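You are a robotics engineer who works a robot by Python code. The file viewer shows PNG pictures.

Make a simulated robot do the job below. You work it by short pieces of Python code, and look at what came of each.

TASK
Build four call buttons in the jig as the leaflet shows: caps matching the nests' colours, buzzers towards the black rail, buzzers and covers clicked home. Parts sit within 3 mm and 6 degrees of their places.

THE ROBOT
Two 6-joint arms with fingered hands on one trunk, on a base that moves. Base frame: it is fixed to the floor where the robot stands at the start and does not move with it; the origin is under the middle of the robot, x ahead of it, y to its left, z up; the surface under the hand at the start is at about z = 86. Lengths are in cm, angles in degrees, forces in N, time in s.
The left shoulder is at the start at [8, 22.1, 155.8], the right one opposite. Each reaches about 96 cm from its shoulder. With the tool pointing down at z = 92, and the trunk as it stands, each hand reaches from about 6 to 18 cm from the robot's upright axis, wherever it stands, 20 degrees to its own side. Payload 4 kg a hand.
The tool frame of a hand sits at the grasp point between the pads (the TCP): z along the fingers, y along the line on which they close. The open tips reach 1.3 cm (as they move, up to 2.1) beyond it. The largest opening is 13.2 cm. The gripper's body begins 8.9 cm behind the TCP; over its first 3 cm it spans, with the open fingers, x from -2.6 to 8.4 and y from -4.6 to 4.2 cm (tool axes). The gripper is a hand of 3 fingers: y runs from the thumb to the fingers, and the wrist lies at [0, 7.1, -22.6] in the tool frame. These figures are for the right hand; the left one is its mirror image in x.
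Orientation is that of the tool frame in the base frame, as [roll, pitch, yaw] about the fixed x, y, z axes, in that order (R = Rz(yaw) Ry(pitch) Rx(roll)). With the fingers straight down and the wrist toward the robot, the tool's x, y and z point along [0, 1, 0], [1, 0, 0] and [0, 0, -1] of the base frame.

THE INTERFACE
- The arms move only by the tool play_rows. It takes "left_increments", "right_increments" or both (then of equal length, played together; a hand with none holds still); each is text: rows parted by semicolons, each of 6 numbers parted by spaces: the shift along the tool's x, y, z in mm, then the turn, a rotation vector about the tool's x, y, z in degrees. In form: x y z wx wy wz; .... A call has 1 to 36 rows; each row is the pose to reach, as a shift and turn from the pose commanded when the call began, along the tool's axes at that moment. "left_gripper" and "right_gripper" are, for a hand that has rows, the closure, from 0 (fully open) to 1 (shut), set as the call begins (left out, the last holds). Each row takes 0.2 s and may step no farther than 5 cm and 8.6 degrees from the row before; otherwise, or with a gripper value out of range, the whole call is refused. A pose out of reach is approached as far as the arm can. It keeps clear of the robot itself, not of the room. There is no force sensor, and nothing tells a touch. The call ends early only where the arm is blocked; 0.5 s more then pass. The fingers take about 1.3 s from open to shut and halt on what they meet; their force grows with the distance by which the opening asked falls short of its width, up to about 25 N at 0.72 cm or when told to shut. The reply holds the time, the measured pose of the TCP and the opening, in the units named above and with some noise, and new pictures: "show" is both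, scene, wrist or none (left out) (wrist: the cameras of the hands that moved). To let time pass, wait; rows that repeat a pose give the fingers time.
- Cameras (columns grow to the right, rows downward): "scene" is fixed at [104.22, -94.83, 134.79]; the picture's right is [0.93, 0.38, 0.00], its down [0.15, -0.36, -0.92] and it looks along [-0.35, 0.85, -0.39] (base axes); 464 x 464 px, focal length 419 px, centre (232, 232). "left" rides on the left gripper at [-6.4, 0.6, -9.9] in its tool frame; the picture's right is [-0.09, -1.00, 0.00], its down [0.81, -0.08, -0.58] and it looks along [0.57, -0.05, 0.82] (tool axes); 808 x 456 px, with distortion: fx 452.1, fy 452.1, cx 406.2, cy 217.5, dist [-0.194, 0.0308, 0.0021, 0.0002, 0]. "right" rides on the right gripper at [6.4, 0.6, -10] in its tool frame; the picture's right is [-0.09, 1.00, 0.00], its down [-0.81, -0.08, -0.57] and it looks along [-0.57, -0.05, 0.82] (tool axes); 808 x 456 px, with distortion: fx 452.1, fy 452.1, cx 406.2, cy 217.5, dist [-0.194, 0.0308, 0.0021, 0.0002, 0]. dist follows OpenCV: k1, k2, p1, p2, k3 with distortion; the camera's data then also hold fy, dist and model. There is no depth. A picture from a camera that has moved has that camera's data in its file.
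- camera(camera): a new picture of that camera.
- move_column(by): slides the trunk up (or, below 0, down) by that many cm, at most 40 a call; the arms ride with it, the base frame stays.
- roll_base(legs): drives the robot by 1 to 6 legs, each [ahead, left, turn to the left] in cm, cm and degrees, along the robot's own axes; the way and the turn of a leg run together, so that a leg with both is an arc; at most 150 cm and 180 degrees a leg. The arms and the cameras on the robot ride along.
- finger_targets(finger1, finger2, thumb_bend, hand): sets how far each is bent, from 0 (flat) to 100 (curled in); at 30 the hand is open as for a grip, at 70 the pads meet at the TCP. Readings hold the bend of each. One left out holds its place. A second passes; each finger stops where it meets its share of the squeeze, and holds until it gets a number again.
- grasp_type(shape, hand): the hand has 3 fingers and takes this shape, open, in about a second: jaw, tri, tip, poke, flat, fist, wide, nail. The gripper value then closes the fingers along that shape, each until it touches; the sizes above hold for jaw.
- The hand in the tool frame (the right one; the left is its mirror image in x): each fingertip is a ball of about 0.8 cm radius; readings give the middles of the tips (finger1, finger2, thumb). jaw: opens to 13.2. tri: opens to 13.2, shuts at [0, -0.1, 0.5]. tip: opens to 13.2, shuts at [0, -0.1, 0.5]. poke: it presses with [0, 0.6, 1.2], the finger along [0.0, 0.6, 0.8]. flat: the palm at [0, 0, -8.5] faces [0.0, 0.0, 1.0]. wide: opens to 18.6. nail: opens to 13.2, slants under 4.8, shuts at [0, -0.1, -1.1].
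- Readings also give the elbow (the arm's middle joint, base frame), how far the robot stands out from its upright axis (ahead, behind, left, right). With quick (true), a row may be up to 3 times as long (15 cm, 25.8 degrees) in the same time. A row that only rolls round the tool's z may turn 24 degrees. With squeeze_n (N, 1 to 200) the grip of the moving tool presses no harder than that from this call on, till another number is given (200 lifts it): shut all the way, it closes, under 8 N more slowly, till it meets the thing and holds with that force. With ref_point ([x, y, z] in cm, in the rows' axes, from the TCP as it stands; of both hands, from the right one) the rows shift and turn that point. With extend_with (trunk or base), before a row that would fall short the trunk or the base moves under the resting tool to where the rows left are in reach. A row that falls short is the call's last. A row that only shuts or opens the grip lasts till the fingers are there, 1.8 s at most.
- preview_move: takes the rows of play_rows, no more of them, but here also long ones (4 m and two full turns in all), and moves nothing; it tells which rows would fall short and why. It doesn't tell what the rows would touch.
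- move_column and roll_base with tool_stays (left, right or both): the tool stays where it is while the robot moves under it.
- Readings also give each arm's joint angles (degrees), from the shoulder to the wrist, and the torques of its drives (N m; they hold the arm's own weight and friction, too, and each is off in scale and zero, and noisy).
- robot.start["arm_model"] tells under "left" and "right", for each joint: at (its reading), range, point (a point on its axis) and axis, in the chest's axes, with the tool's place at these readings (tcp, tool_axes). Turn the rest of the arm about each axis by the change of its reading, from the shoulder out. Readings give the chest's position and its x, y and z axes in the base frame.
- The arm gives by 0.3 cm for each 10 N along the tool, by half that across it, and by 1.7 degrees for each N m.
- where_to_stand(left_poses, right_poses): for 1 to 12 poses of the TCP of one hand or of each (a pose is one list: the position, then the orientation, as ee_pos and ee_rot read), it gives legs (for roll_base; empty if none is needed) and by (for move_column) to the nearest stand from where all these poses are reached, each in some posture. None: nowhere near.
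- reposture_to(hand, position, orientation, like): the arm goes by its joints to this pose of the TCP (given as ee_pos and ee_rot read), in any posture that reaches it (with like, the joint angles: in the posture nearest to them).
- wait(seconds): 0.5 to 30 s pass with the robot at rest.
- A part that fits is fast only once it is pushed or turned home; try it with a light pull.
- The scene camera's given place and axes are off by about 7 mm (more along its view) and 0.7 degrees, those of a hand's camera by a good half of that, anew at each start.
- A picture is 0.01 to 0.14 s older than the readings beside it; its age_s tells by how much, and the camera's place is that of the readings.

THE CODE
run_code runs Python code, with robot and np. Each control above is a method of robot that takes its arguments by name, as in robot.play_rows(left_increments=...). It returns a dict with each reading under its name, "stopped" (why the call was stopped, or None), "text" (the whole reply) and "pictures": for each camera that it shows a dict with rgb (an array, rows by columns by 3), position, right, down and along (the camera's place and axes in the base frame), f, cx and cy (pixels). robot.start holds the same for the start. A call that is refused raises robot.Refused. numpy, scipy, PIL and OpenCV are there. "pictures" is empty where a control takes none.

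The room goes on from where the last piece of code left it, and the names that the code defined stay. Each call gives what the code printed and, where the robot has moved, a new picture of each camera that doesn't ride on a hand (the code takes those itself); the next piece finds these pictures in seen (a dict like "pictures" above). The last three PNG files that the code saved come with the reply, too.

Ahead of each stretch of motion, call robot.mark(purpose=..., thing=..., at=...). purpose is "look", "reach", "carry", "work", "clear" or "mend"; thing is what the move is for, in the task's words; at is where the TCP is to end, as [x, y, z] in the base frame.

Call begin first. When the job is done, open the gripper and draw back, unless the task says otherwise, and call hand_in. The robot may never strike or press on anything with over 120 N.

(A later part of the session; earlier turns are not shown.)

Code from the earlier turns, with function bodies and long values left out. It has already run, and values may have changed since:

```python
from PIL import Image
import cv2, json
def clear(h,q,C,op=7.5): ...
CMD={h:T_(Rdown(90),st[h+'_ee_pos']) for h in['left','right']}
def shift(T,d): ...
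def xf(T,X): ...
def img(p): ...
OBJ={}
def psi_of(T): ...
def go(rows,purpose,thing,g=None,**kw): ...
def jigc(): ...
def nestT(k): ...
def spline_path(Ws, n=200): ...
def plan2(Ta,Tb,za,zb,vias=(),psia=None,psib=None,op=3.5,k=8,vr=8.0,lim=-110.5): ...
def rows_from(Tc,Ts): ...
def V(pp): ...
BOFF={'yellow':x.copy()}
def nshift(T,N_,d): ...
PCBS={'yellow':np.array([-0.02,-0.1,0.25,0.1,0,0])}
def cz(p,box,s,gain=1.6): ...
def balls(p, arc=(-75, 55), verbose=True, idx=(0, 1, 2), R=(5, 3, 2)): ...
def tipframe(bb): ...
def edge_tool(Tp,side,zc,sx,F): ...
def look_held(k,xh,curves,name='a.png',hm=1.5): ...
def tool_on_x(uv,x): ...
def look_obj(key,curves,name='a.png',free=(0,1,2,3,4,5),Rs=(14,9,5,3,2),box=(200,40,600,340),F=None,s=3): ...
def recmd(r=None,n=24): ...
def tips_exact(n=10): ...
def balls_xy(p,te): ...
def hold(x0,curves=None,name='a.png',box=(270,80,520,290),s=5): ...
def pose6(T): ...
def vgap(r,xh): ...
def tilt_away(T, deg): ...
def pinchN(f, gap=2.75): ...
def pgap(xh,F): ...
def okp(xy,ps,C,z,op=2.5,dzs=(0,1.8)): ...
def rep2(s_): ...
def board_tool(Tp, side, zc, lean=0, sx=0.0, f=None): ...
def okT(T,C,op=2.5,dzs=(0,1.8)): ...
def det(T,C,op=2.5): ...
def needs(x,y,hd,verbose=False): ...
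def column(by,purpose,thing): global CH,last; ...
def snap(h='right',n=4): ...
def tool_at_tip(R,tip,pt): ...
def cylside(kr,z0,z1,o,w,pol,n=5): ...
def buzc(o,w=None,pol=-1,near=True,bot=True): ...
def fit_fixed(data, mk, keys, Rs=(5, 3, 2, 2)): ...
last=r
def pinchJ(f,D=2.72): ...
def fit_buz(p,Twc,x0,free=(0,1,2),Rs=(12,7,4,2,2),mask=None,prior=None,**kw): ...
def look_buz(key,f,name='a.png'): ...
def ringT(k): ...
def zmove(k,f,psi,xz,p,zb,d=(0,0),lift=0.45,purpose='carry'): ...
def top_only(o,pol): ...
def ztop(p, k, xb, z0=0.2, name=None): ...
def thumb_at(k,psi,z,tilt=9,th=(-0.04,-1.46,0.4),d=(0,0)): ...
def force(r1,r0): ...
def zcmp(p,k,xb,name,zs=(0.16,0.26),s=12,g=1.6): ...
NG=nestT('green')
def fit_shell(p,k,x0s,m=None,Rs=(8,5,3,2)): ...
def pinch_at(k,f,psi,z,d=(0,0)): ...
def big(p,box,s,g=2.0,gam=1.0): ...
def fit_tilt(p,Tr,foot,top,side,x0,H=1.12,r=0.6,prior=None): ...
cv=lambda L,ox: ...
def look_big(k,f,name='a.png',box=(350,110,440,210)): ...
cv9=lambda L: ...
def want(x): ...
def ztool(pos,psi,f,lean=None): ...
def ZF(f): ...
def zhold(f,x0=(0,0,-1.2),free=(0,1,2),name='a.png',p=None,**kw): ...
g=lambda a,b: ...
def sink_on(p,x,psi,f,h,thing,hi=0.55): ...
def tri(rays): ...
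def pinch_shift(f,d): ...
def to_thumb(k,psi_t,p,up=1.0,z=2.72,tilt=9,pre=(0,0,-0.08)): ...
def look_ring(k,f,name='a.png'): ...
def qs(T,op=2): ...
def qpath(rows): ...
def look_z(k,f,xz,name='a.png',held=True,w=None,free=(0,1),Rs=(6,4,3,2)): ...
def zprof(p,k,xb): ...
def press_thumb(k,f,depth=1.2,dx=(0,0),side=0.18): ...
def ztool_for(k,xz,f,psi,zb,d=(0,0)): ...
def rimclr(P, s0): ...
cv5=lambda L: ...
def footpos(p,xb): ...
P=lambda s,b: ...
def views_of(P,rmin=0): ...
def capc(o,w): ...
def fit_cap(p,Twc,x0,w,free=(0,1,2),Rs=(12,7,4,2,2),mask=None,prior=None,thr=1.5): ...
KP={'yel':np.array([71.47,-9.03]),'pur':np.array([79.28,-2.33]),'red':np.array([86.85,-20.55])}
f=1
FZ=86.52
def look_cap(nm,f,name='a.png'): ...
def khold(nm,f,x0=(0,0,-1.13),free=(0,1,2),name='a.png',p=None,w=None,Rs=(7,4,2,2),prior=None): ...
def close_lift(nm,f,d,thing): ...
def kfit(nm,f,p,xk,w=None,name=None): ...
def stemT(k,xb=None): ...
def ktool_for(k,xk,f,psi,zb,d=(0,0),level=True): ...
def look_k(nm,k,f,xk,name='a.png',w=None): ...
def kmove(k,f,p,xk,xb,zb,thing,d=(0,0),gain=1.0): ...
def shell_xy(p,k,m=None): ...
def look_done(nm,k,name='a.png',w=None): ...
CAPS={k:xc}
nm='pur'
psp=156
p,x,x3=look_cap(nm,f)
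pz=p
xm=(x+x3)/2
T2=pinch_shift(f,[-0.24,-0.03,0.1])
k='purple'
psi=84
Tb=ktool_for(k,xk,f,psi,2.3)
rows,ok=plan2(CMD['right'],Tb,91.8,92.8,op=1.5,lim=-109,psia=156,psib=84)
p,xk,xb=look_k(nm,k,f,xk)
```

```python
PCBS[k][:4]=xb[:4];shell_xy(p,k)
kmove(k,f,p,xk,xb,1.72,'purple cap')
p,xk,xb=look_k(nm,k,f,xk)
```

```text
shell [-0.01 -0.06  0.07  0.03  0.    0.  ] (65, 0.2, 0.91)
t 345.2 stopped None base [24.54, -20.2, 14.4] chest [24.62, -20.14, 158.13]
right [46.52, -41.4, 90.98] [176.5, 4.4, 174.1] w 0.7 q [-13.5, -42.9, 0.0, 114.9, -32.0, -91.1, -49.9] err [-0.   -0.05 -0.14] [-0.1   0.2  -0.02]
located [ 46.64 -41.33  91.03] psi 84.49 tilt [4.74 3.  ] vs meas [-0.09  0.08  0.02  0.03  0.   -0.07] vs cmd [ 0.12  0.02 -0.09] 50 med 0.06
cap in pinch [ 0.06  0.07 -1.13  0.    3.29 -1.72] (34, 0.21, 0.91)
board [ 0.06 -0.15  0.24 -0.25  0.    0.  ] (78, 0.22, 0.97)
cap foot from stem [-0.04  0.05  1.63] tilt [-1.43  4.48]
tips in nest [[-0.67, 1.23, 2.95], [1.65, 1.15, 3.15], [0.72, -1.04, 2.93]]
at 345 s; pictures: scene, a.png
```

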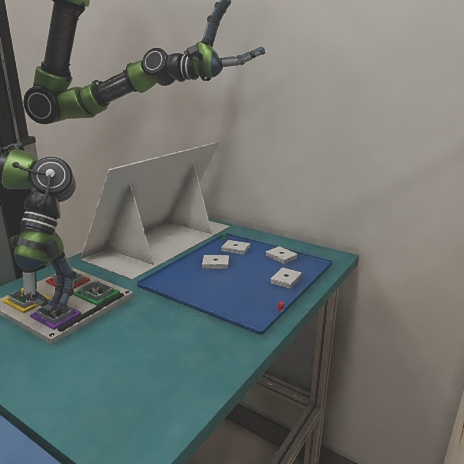

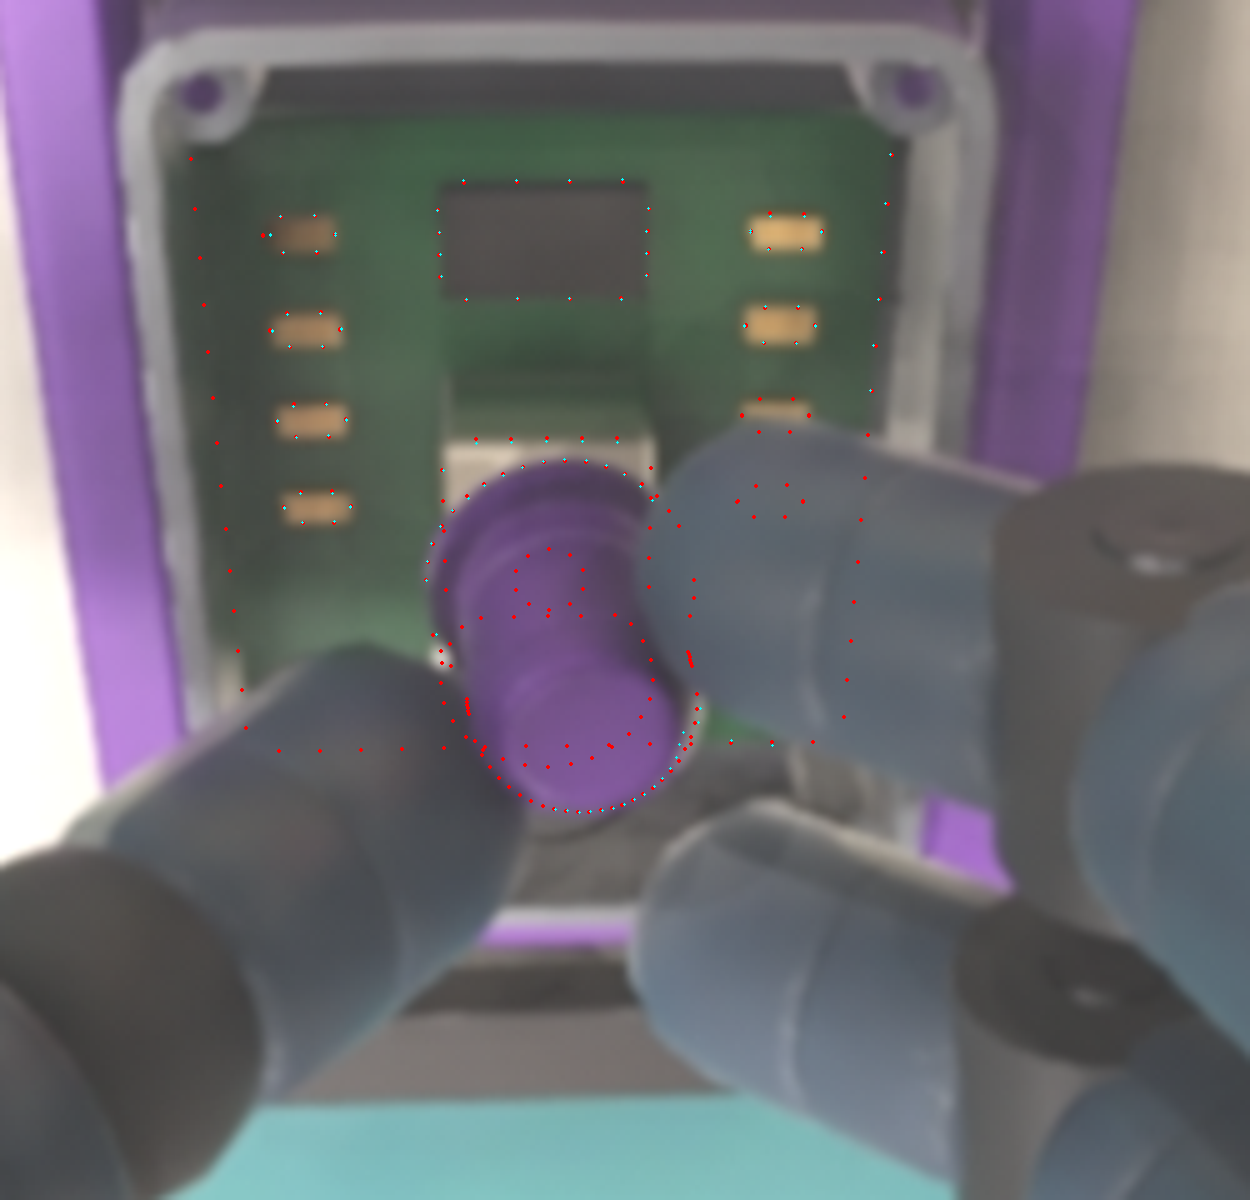

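```python
PCBS[k][:4]=xb[:4];T0=CMD['right'].copy();r0=last
r=go([nshift(T0,NG,[0.05,-0.14,0.0]),nshift(T0,NG,[0.05,-0.14,-0.22])],'carry','purple cap');force(r,r0)
p,xk,xb=look_k(nm,k,f,xk)
```

```text
t 345.9 stopped None base [24.54, -20.2, 14.4] chest [24.59, -20.11, 158.13]
right [46.56, -41.72, 91.01] [176.5, 4.4, 174.1] w 0.72 q [-11.9, -43.1, 0.0, 114.8, -32.5, -90.0, -51.1] err [ 0.02 -0.22  0.11] [-0.1   0.2  -0.02]
dtau [-1.86  0.47  0.83 -0.84  0.26  0.11  0.1 ] F [-0.  -2.5  3.9] Jz [-0.    0.07  0.3  -0.06 -0.02  0.01]
located [ 46.6  -41.59  90.98] psi 84.51 tilt [4.75 2.95] vs meas [ 0.02  0.1   0.02  0.01  0.   -0.05] vs cmd [ 0.06 -0.09  0.08] 49 med 0.05
cap in pinch [-0.03  0.05 -1.13  0.    0.55 -1.97] (32, 0.14, 0.97)
board [ 0.08 -0.15  0.24 -0.02  0.    0.  ] (76, 0.23, 1.0)
cap foot from stem [ 0.02 -0.14  1.58] tilt [0.24 2.36]
tips in nest [[-0.67, 0.78, 2.89], [1.67, 0.72, 3.07], [0.74, -1.38, 3.06]]
at 346 s; pictures: scene, a.png
```

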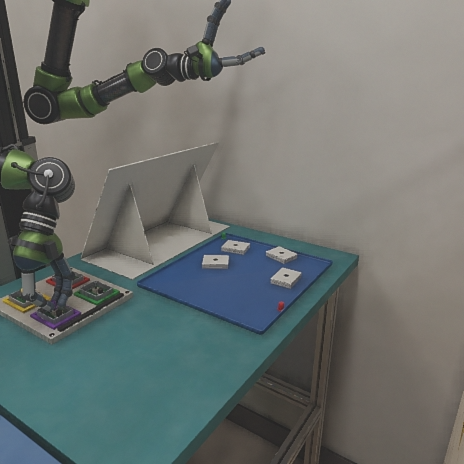

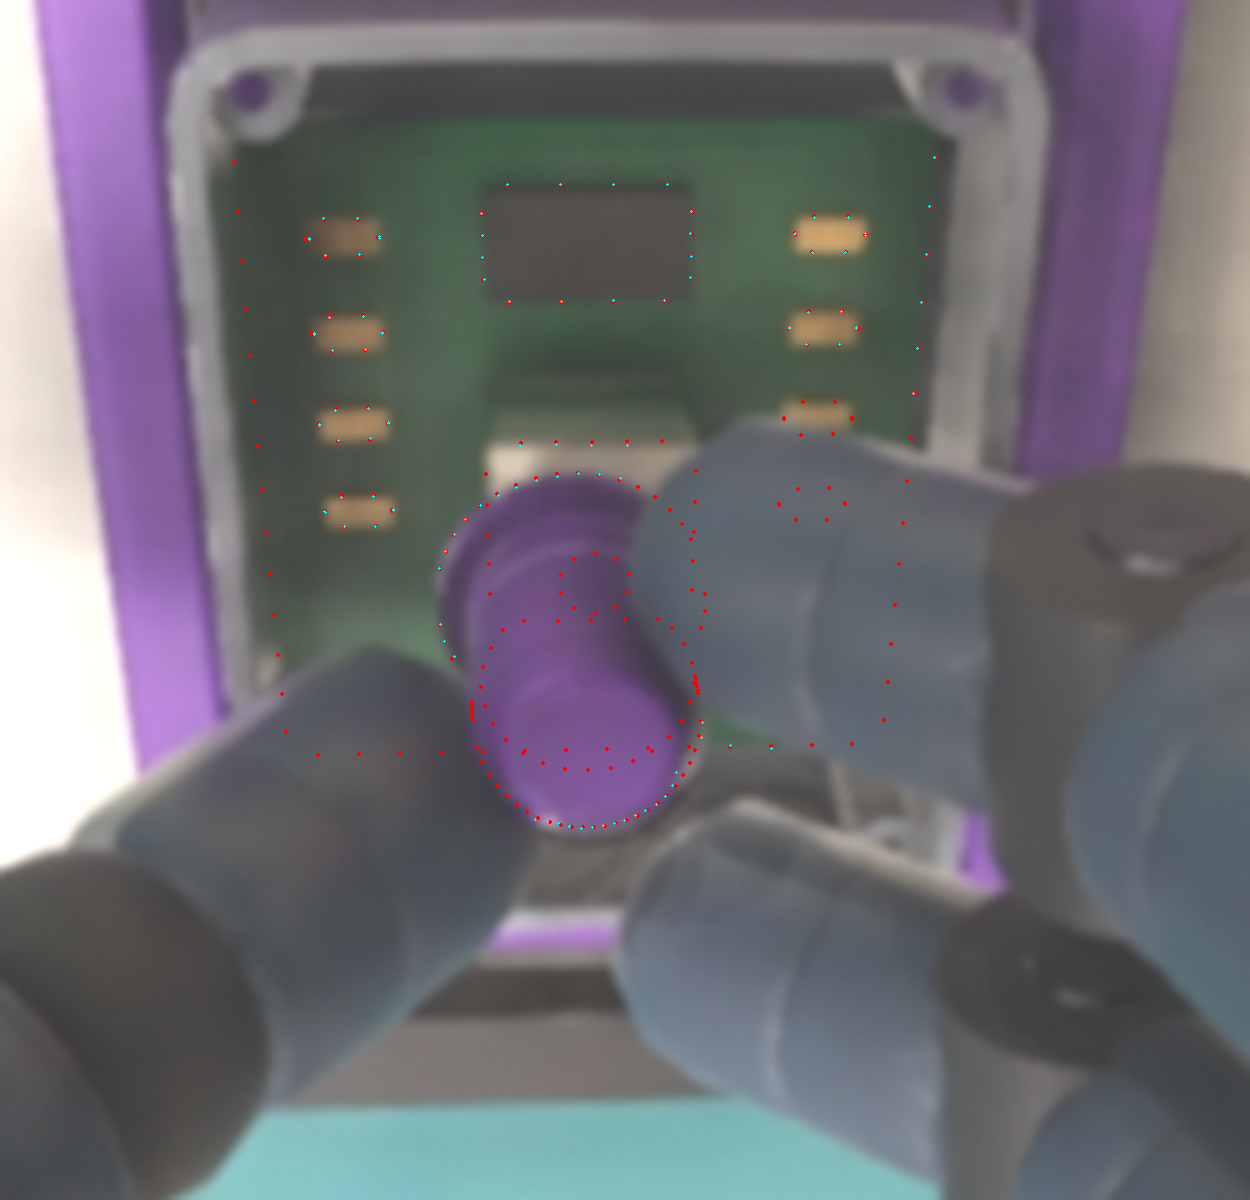

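```python
PCBS[k][:4]=xb[:4];T0=CMD['right'].copy()
r=go([nshift(T0,NG,[0,0.0,0.33]),nshift(T0,NG,[0,0.06,0.33])],'carry','purple cap')
p,xk,xb=look_k(nm,k,f,xk)
khold(nm,f,x0=xk,p=p,free=(0,1,2,4,5),Rs=(3,2,2),name=None,prior=[.01,.01,.01,.1,.1]);
khold(nm,f,x0=[*xk[:3],0,0,0],p=p,free=(0,1,2),Rs=(3,2,2),name=None);
```

```text
t 346.5 stopped None base [24.54, -20.2, 14.4] chest [24.62, -20.13, 158.12]
right [46.49, -41.54, 91.17] [176.5, 4.4, 174.1] w 0.72 q [-12.6, -43.2, 0.0, 115.3, -32.3, -90.7, -50.7] err [-0.07 -0.1  -0.06] [-0.1   0.2  -0.02]
located [ 46.59 -41.51  91.22] psi 84.50 tilt [4.72 2.97] vs meas [-0.08  0.05  0.03  0.03 -0.01 -0.04] vs cmd [ 0.03 -0.07 -0.02] 48 med 0.06
cap in pinch [-0.02  0.03 -1.13  0.   -0.65 -0.74] (31, 0.18, 0.97)
board [ 0.08 -0.16  0.24 -0.01  0.    0.  ] (77, 0.19, 0.97)
cap foot from stem [-0.03 -0.05  1.82] tilt [-0.11  0.68]
tips in nest [[-0.71, 0.85, 3.12], [1.64, 0.8, 3.3], [0.71, -1.3, 3.3]]
cap in pinch [-0.07  0.07 -1.27  0.   -0.75 -2.88] (32, 0.16, 0.97)
cap in pinch [-0.01  0.02 -1.08  0.    0.    0.  ] (32, 0.23, 0.94)
at 346 s; pictures: scene, a.png
```

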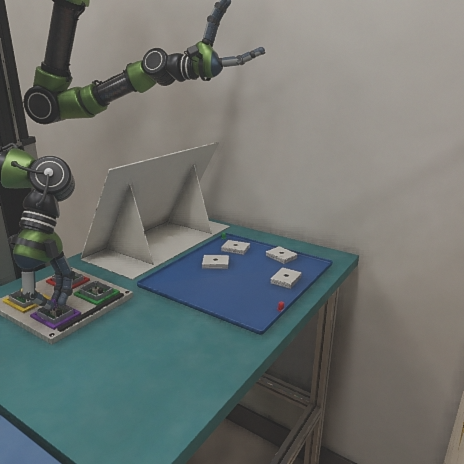

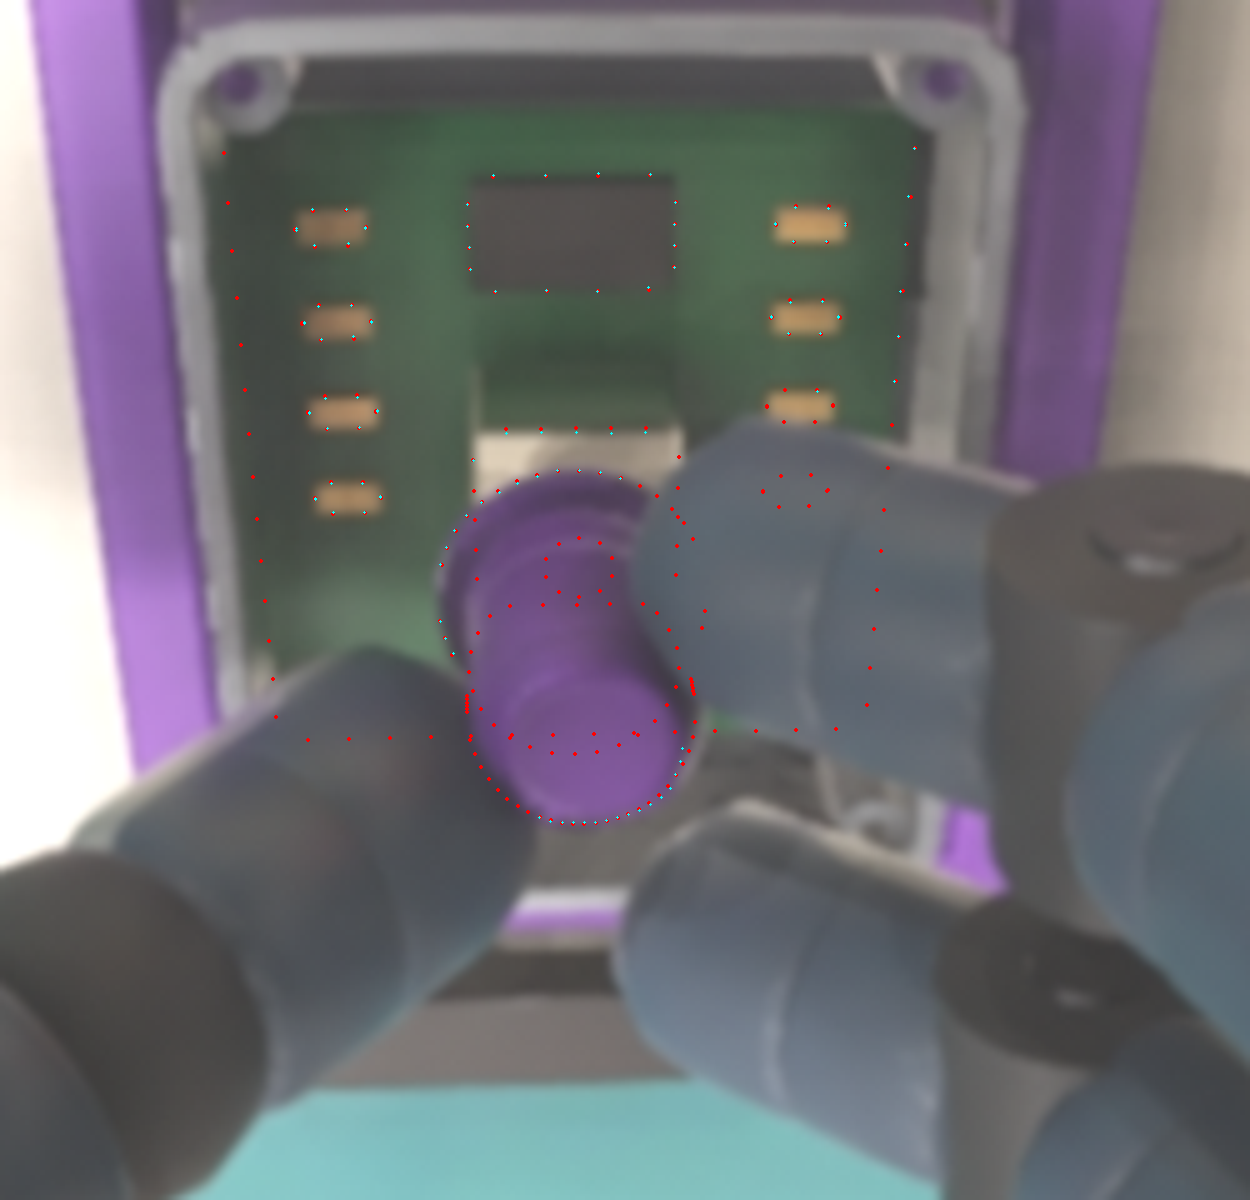

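```python
PCBS[k][:4]=xb[:4];T0=CMD['right'].copy();r0=last
r=go([nshift(T0,NG,[0.03,0.01,-0.18]),nshift(T0,NG,[0.03,0.01,-0.34]),nshift(T0,NG,[0.03,0.01,-0.5])],'carry','purple cap');force(r,r0)
p,xk,xb=look_k(nm,k,f,xk)
```

```text
t 347.3 stopped None base [24.54, -20.2, 14.4] chest [24.62, -20.14, 158.13]
right [46.63, -41.48, 90.7] [176.5, 4.4, 174.1] w 0.72 q [-13.2, -42.8, 0.0, 114.4, -32.1, -90.6, -49.9] err [ 0.04 -0.05 -0.03] [-0.1   0.2  -0.02]
dtau [-0.59  1.57  0.48 -0.85 -0.09  0.    0.07] F [-2.8 -0.2  5.6] Jz [-0.    0.07  0.3  -0.06 -0.02  0.01]
located [ 46.63 -41.39  90.78] psi 84.49 tilt [4.67 2.97] vs meas [-0.02  0.13 -0.03 -0.   -0.   -0.08] vs cmd [0.05 0.05 0.05] 55 med 0.06
cap in pinch [-0.    0.03 -1.13  0.    1.19 -2.48] (33, 0.16, 0.94)
board [ 0.12 -0.12  0.24 -0.19  0.    0.  ] (72, 0.18, 1.0)
cap foot from stem [-0.06  0.03  1.38] tilt [0.41 3.18]
tips in nest [[-0.69, 0.98, 2.69], [1.66, 0.93, 2.87], [0.73, -1.17, 2.86]]
at 347 s; pictures: scene, a.png
```

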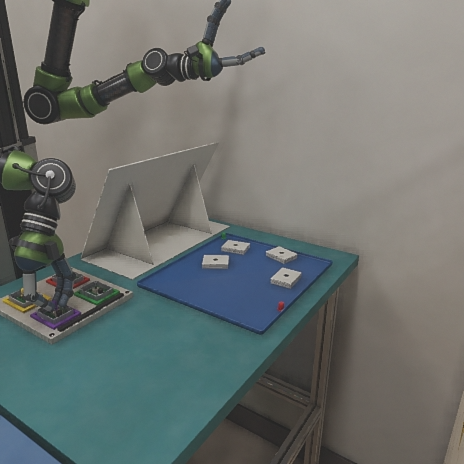

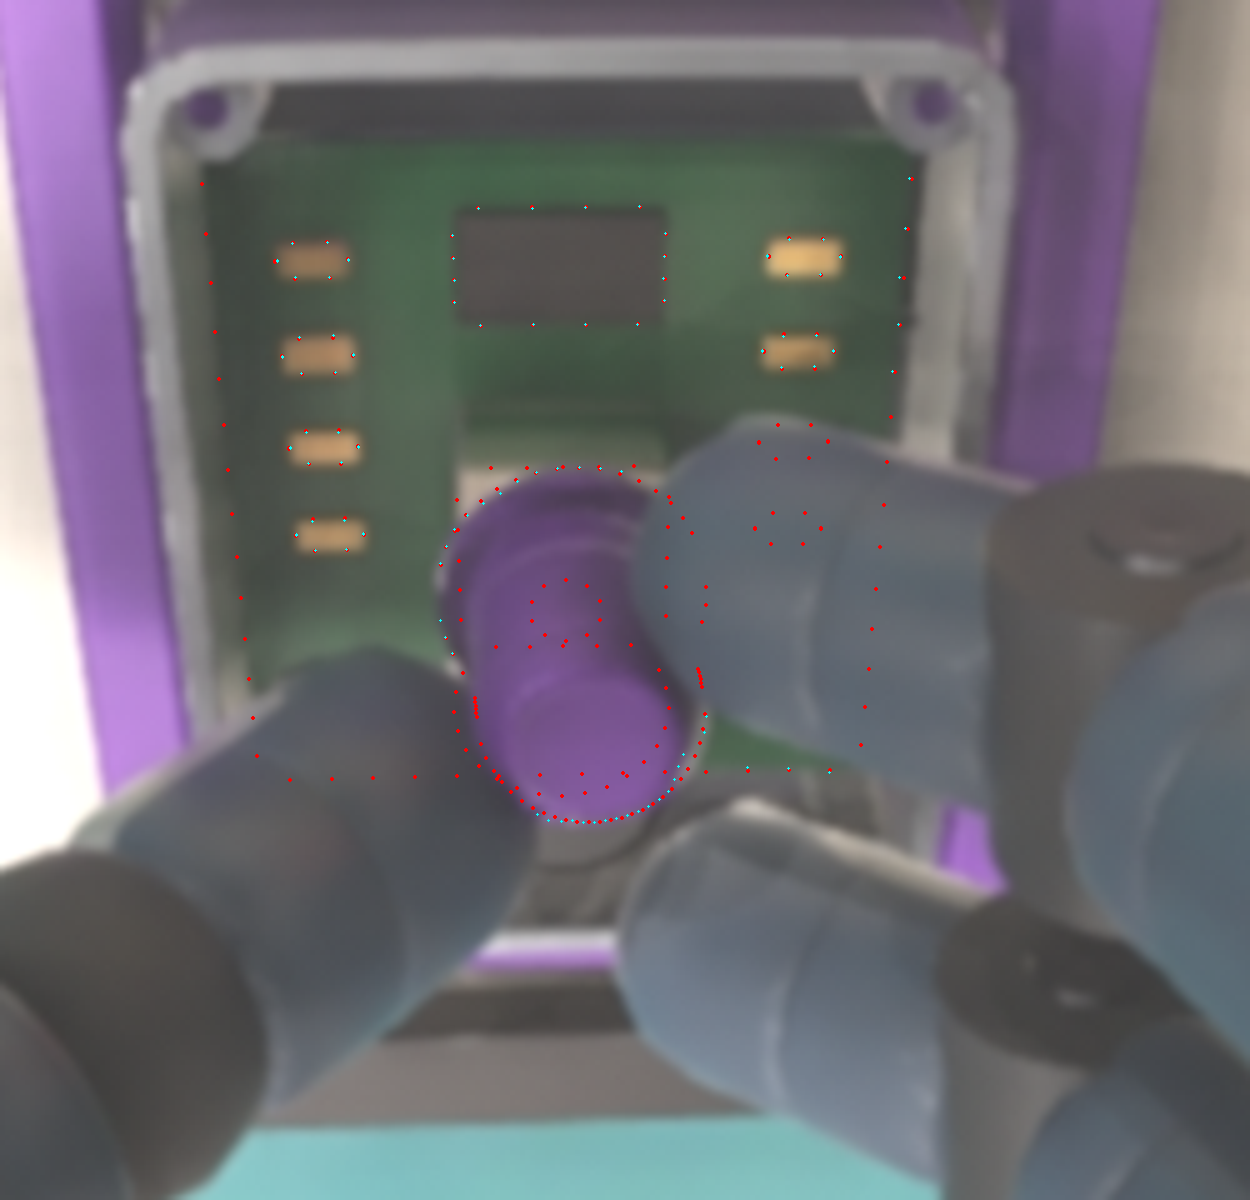

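```python
import inspect
PCBS['purple']=xb.copy()
T0=CMD['right'].copy()
r=go([nshift(T0,nestT(k),[-0.04,0.01,-0.17]),nshift(T0,nestT(k),[-0.08,0.03,-0.33])],'carry','purple cap')
p,xk,xb=look_k(nm,k,f,xk)
xs,_=shell_xy(p,k)
```

```text
t 348.2 stopped None base [24.54, -20.2, 14.4] chest [24.61, -20.12, 158.13]
right [46.54, -41.44, 90.41] [176.5, 4.4, 174.1] w 0.65 q [-13.6, -42.6, 0.0, 113.8, -31.9, -90.5, -49.4] err [ 0.02 -0.05  0.01] [-0.1   0.2  -0.02]
located [ 46.58 -41.32  90.48] psi 84.51 tilt [4.72 2.99] vs meas [-0.02  0.12  0.02  0.01  0.   -0.06] vs cmd [0.06 0.07 0.08] 53 med 0.04
cap in pinch [ 0.01  0.01 -1.13  0.   -2.67 -3.35] (31, 0.13, 1.0)
board [ 0.06 -0.03  0.24 -0.68  0.    0.  ] (64, 0.14, 1.0)
cap foot from stem [-0.09  0.01  1.08] tilt [3.17 0.4 ]
tips in nest [[-0.75, 1.04, 2.39], [1.59, 0.98, 2.57], [0.64, -1.12, 2.46]]
shell [-0.01 -0.06  0.07  0.14  0.    0.  ] (59, 0.25, 0.85)
at 348 s; pictures: scene, a.png
```

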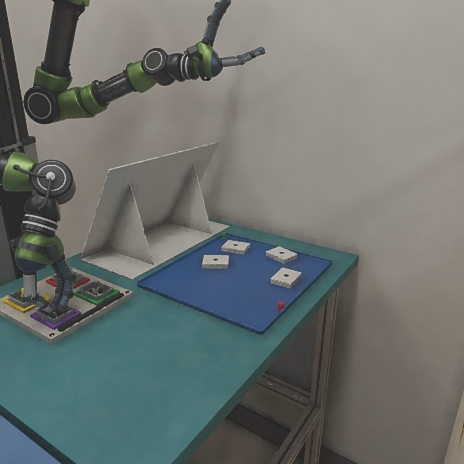

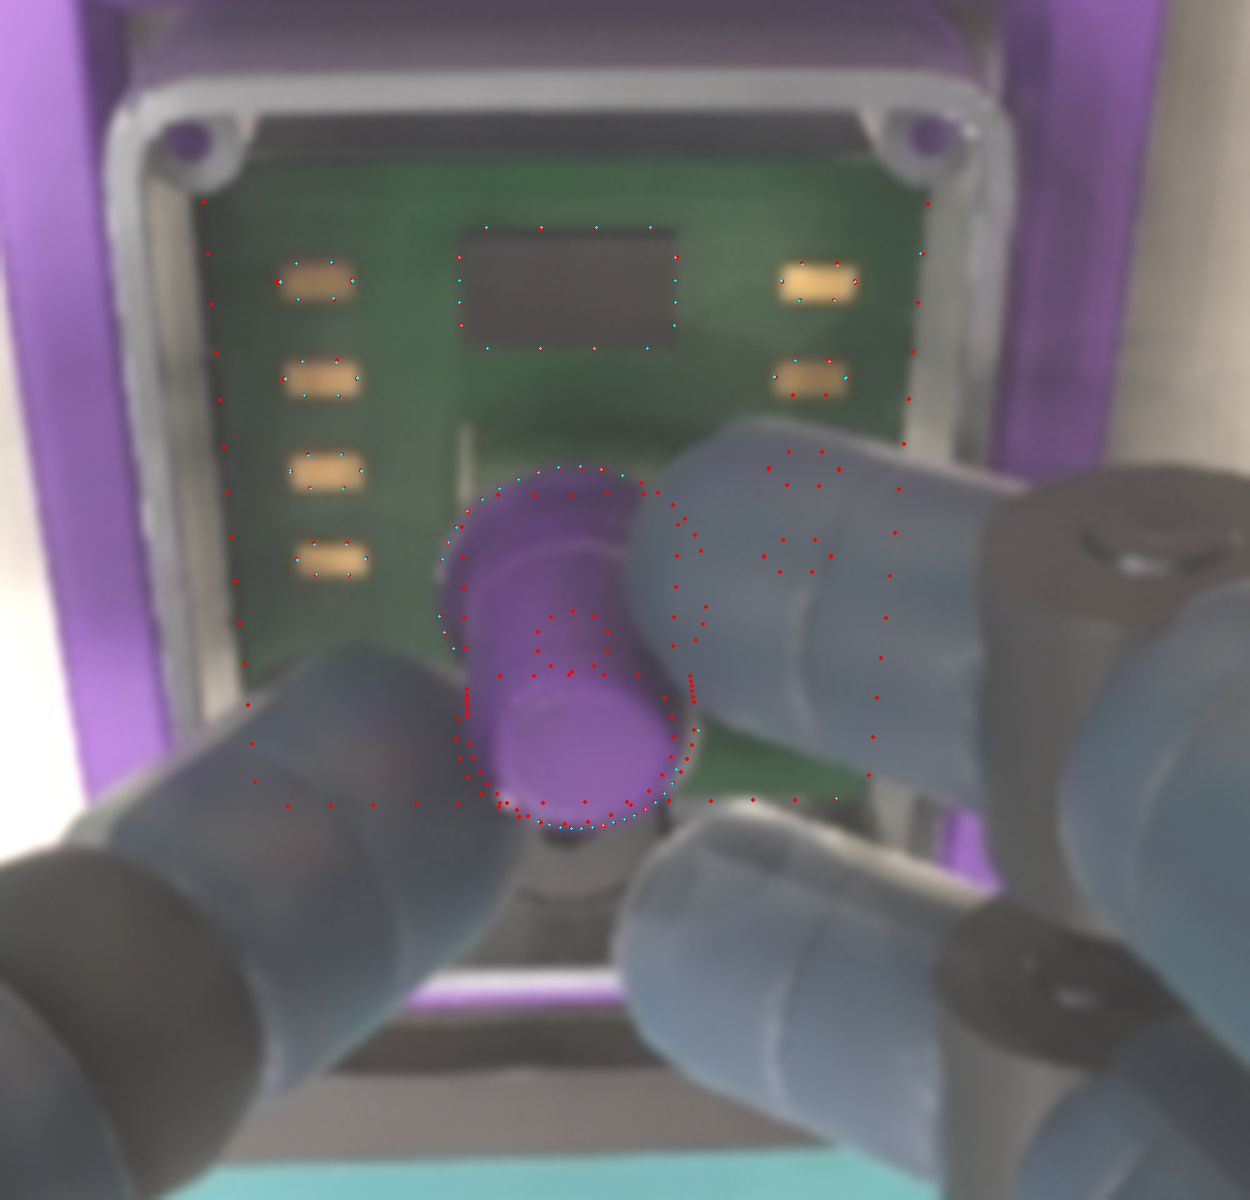

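```python
PCBS['purple']=xb.copy()
T0=CMD['right'].copy()
r=go([T0,T0,shift(T0,[0,0,0.6]),shift(T0,[0,0,1.5]),shift(T0,[0,0,2.2])],'clear','purple cap',g=0.885,squeeze_n=12)
p,xb,xs,xc=look_done(nm,k)
```

```text
t 350.4 stopped None base [24.54, -20.2, 14.4] chest [24.61, -20.13, 158.13]
right [46.58, -41.43, 92.66] [176.5, 4.4, 174.1] w 1.57 q [-14.0, -44.0, 0.0, 118.2, -31.9, -93.2, -50.6] err [ 0.06 -0.04  0.06] [-0.1   0.2  -0.02]
located [ 46.56 -41.28  92.66] psi 84.45 tilt [4.7  2.97] vs meas [-0.02  0.15  0.04  0.   -0.01 -0.02] vs cmd [0.05 0.11 0.06] 44 med 0.06
board [ 0.05 -0.03  0.24 -0.69  0.    0.  ] (100, 0.16, 1.0)
shell [-0.01 -0.07  0.07  0.17  0.    0.  ] (84, 0.27, 0.93)
cap on stem (z fixed) [-0.05 -0.03  1.03  0.   -0.29  1.72] (61, 0.19, 0.95)
   z free [-0.08 -0.03  1.08] (61, 0.19, 0.95)
at 350 s; pictures: scene, a.png
```

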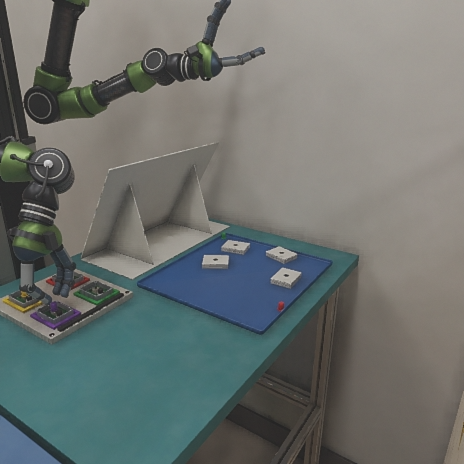

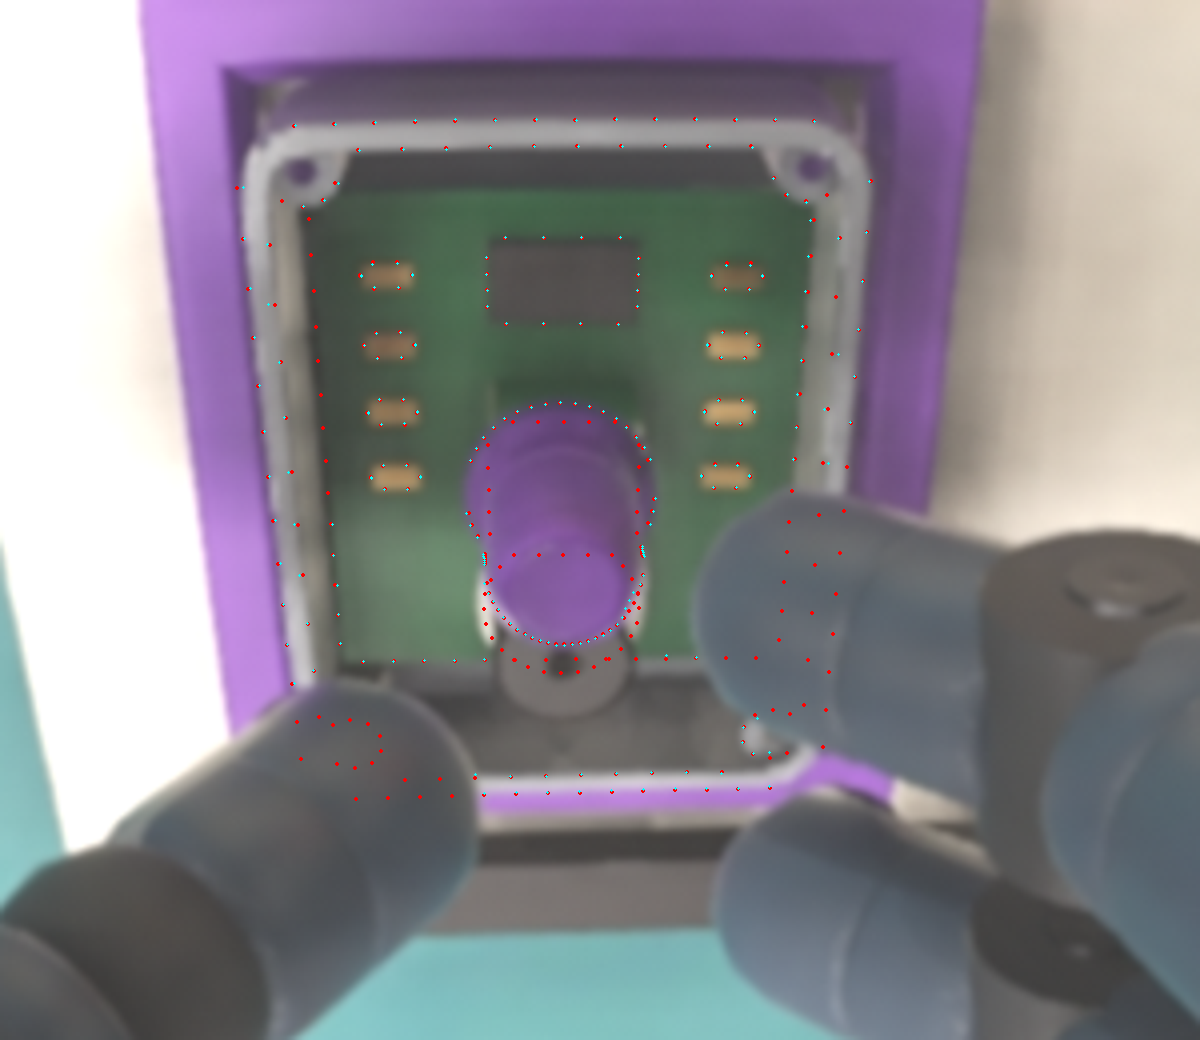

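```python
PCBS['purple']=xb.copy();BOFF['purple']=xs.copy();CAPS['purple']=xc.copy()
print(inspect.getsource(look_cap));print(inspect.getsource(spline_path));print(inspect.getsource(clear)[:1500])
nm='red';k='red';f=1
for ps in range(-130,-60,8):
    print(ps,qs(ztool([*KP[nm],89.8],ps,f)),'|',qs(ztool([*KP[nm],87.67],ps,f)),'|',qs(ktool_for(k,xk,f,ps,2.3)),'|',qs(ktool_for(k,xk,f,ps,1.0)))
print([n for n in OBJ.keys()]);print(OBJ.get('tray'))
```

```text
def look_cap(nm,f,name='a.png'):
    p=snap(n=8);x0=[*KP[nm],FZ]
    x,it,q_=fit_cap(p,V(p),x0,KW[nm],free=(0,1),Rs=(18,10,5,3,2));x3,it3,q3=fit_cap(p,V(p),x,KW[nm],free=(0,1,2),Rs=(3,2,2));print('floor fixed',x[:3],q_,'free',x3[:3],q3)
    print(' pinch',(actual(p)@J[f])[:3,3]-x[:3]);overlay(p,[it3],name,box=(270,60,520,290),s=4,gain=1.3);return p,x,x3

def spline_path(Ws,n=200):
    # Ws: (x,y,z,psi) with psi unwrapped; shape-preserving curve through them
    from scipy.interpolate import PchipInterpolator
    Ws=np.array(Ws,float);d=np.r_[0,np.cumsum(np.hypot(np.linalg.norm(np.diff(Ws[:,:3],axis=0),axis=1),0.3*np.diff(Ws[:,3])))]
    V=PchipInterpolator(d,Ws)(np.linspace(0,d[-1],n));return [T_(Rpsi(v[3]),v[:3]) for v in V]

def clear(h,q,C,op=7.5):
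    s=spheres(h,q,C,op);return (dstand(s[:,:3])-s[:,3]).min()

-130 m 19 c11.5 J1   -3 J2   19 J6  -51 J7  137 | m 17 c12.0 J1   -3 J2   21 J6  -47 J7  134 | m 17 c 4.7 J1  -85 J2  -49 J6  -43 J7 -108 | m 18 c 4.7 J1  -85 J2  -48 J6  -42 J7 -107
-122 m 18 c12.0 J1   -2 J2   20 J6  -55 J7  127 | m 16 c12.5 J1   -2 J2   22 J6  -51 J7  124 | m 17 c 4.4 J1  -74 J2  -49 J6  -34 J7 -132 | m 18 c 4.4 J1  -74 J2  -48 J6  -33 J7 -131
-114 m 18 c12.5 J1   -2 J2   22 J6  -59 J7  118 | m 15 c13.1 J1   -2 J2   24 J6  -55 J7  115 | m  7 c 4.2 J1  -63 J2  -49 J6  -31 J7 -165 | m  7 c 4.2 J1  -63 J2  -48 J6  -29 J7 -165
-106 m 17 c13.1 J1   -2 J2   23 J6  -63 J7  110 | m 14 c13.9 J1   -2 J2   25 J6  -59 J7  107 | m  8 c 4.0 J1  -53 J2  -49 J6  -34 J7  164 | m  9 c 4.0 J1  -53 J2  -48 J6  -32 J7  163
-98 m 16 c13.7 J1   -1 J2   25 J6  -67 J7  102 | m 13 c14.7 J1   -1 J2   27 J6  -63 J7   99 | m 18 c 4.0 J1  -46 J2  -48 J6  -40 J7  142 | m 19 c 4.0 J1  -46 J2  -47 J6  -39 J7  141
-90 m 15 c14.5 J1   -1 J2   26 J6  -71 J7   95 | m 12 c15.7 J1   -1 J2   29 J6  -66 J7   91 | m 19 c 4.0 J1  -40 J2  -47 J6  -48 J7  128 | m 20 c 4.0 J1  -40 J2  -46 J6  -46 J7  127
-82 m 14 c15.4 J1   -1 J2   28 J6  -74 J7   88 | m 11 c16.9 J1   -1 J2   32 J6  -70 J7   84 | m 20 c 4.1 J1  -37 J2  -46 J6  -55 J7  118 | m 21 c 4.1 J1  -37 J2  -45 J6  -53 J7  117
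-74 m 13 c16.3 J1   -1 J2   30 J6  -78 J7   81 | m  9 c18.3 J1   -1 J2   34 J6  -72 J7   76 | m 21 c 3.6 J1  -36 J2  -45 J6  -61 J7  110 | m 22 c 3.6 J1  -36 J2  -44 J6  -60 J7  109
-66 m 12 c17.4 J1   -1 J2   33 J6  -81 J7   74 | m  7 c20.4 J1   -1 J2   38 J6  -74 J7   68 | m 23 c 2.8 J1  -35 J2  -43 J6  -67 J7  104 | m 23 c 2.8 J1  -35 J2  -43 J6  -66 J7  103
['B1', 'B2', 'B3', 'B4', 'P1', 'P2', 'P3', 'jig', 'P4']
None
at 350 s; pictures: none, as the robot has not moved
```

```python
psp=-90
Tb=ztool([*KP[nm],89.8],psp,f)
rows,ok=plan2(CMD['right'],Tb,92.7,91.5,vias=[(60,-35,93.0,20),(74,-27,92.6,-50)],psia=84,psib=psp-0+26,op=2.2,lim=-109)
print(ok,len(rows));print([ (np.round(T[:3,3],1).tolist(),round(psi_of(T))) for T in rows])
print(robot.preview_move(right_increments=rows_from(CMD['right'],rows))['text'][:300])
print(psi_of(Tb),psi_of(CMD['right']))
```

```text
rows 25 joint margin 5.9 stand clear 7.5 max dq [3. 5. 0. 7. 4. 7. 8.] tilt 19 
 low z [91.4 91.5 91.5 91.5 91.4 91.3 91.2 91.2 91.1 91.1 91.1 91.1 91.1 91.2 91.2 91.3 91.4 91.4 91.2 91.1 90.9 90.7 90.4 89.7 88.9] 
 q end [ -1.  26.   0.  47.  37. -71.  95.]
True 25
[([47.3, -41.0, 92.7], 81), ([49.0, -40.3, 92.8], 73), ([50.6, -39.6, 92.9], 65), ([52.4, -38.7, 92.9], 58), ([54.2, -37.9, 92.9], 51), ([55.8, -37.1, 93.0], 44), ([57.3, -36.4, 93.0], 36), ([58.8, -35.6, 93.0], 29), ([60.1, -34.9, 93.0], 21), ([61.4, -34.2, 93.0], 13), ([62.7, -33.6, 93.0], 4), ([63.9, -32.9, 93.0], -4), ([65.1, -32.2, 92.9], -12), ([66.4, -31.4, 92.9], -19), ([67.7, -30.6, 92.9], -27), ([69.2, -29.7, 92.8], -33), ([70.9, -28.8, 92.7], -39), ([72.8, -27.7, 92.6], -46), ([74.9, -26.5, 92.6], -53), ([77.0, -25.4, 92.4], -61), ([79.3, -24.2, 92.2], -69), ([81.8, -22.9, 92.0], -77), ([84.3, -21.6, 91.7], -84), ([86.2, -20.6, 91.1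], -89), ([86.3, -20.5, 90.3], -90)]
every row is in reach
right fingertips at the last pose, as now bent (base frame): [[87.5, -22.2, 89.8], [85.1, -22.1, 90.0], [86.3, -18.9, 89.7]]
-89.74232211287838 84.33712183671828
at 350 s; pictures: scene
```

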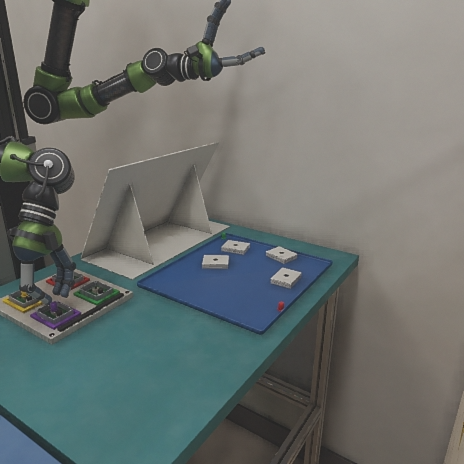

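```python
r=go(rows,'reach','red cap',g=0.87,squeeze_n=12)
pz,x,x3=look_cap(nm,f)
save_=Image.fromarray(np.clip(img(pz)*1.2,0,255).astype(np.uint8));save_.save('b.png')
```

```text
t 356.4 stopped None base [24.54, -20.2, 14.4] chest [24.84, -20.06, 158.11]
right [86.43, -20.37, 90.01] [175.7, 3.5, 0.1] w 1.7 q [-0.9, 25.8, 0.0, 48.8, 37.5, -71.4, 95.1] err [ 0.11  0.18 -0.27] [ 0.07 -0.07 -0.11]
floor fixed [ 87.   -20.45  86.52] (50, 0.2, 0.98) free [ 86.98 -20.44  86.48] (50, 0.18, 0.98)
 pinch [-0.02  0.05  3.07]
at 356 s; pictures: scene, a.png, b.png
```

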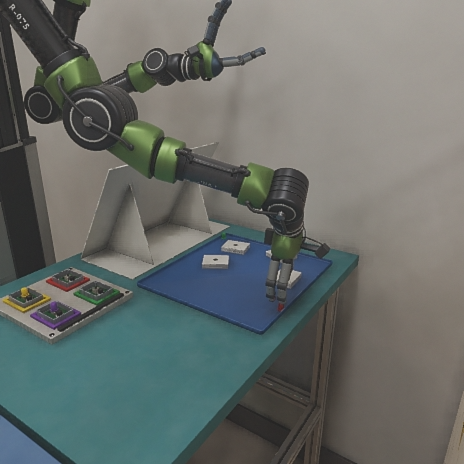

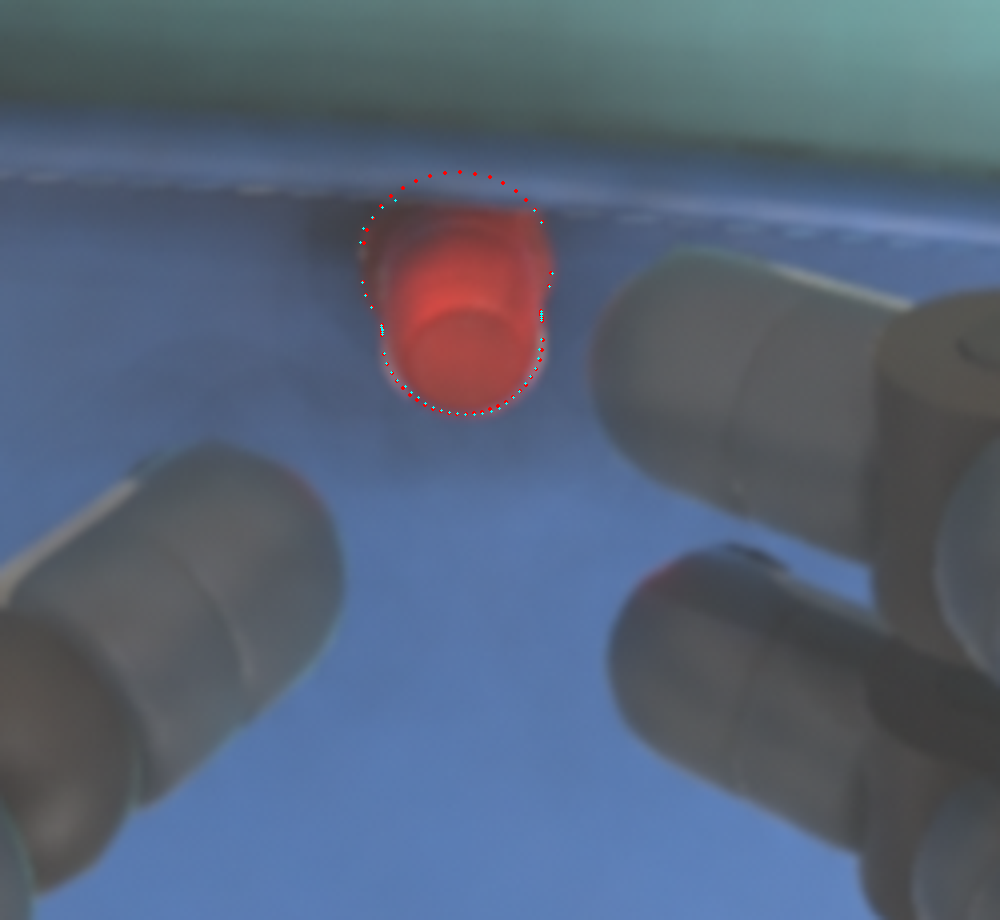

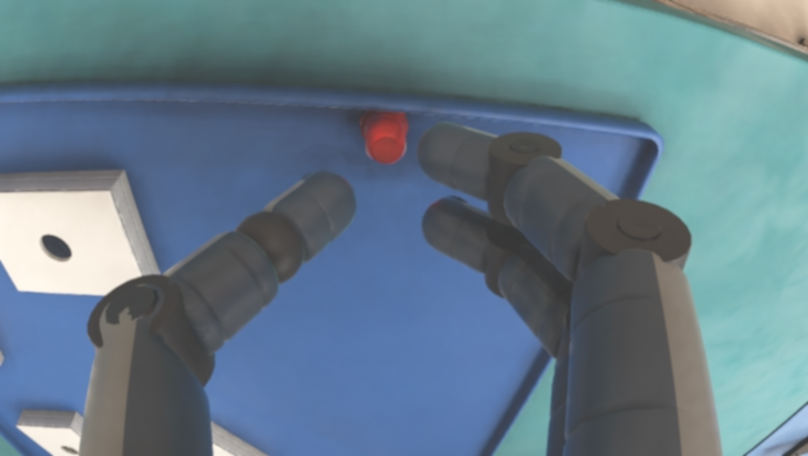

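```python
pzz=dict(pz)
Vc=V(pz)
def bp(p,uv,z):
    Vc=V(p);out=[]
    for u in uv:
        n=cv2.undistortPoints(np.array([[u]],float),np.array([[452.1,0,406.2],[0,452.1,217.5],[0,0,1]]),np.array([-0.194,0.0308,0.0021,0.0002,0])).ravel()
        d=Vc[:3,:3]@np.array([n[0],n[1],1]);t=(z-Vc[2,3])/d[2];out.append(Vc[:3,3]+t*d)
    return np.array(out)
rim=bp(pz,[(270,103),(330,107),(420,113),(500,119)],87.35);print(rim)
Tc=ztool([x[0],x[1],FZ+1.15],psp,f);tp=xf(Tc,np.array(last['right_fingertips']));print(tp)
u=rim[-1,:2]-rim[0,:2];u/=np.linalg.norm(u);n=np.array([-u[1],u[0]])
print('dist tips to rim',(tp[:,:2]-rim[1,:2])@n,'cap',(x[:2]-rim[1,:2])@n)
```

```text
[[ 88.56 -17.29  87.35]
 [ 88.18 -18.98  87.35]
 [ 87.65 -21.56  87.35]
 [ 87.17 -23.99  87.35]]
[[ 87.62 -22.18  87.67]
 [ 85.24 -22.09  87.81]
 [ 86.4  -18.74  87.62]]
dist tips to rim [ 0.1  -2.25 -1.79] cap -0.854961709715691
at 356 s; pictures: none, as the robot has not moved
```

```python
vs=views_of([87.6,-20.6,87.3]);print(vs)
im=Image.fromarray(np.clip(img(pz)*1.5,0,255).astype(np.uint8)).crop((500,90,690,230)).resize((1330,980),Image.BICUBIC);im.save('a.png')
```

```text
[(13.1, 72, array([135.57, 236.61])), (13.6, 191, array([387.61, 117.34])), (13.7, 74, array([157.86, 268.76])), (13.9, 73, array([153.38, 267.8 ])), (14.7, 75, array([156.31, 222.68])), (15.2, 71, array([145.88, 213.07])), (20.7, 22, array([509.28, 393.3 ])), (20.8, 23, array([512.45, 392.35])), (20.8, 24, array([476.91, 397.16])), (20.9, 25, array([482.52, 414.99])), (20.9, 26, array([482.12, 414.96])), (21.6, 21, array([489.83, 371.59])), (25.4, 32, array([ 37.  , 345.87])), (25.5, 33, array([ 36.9 , 346.22])), (26.6, 31, array([ 52.72, 309.66])), (27.1, 34, array([ 67.25, 297.15])), (27.8, 86, array([757.  , 406.06]))]
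at 356 s; pictures: a.png
```

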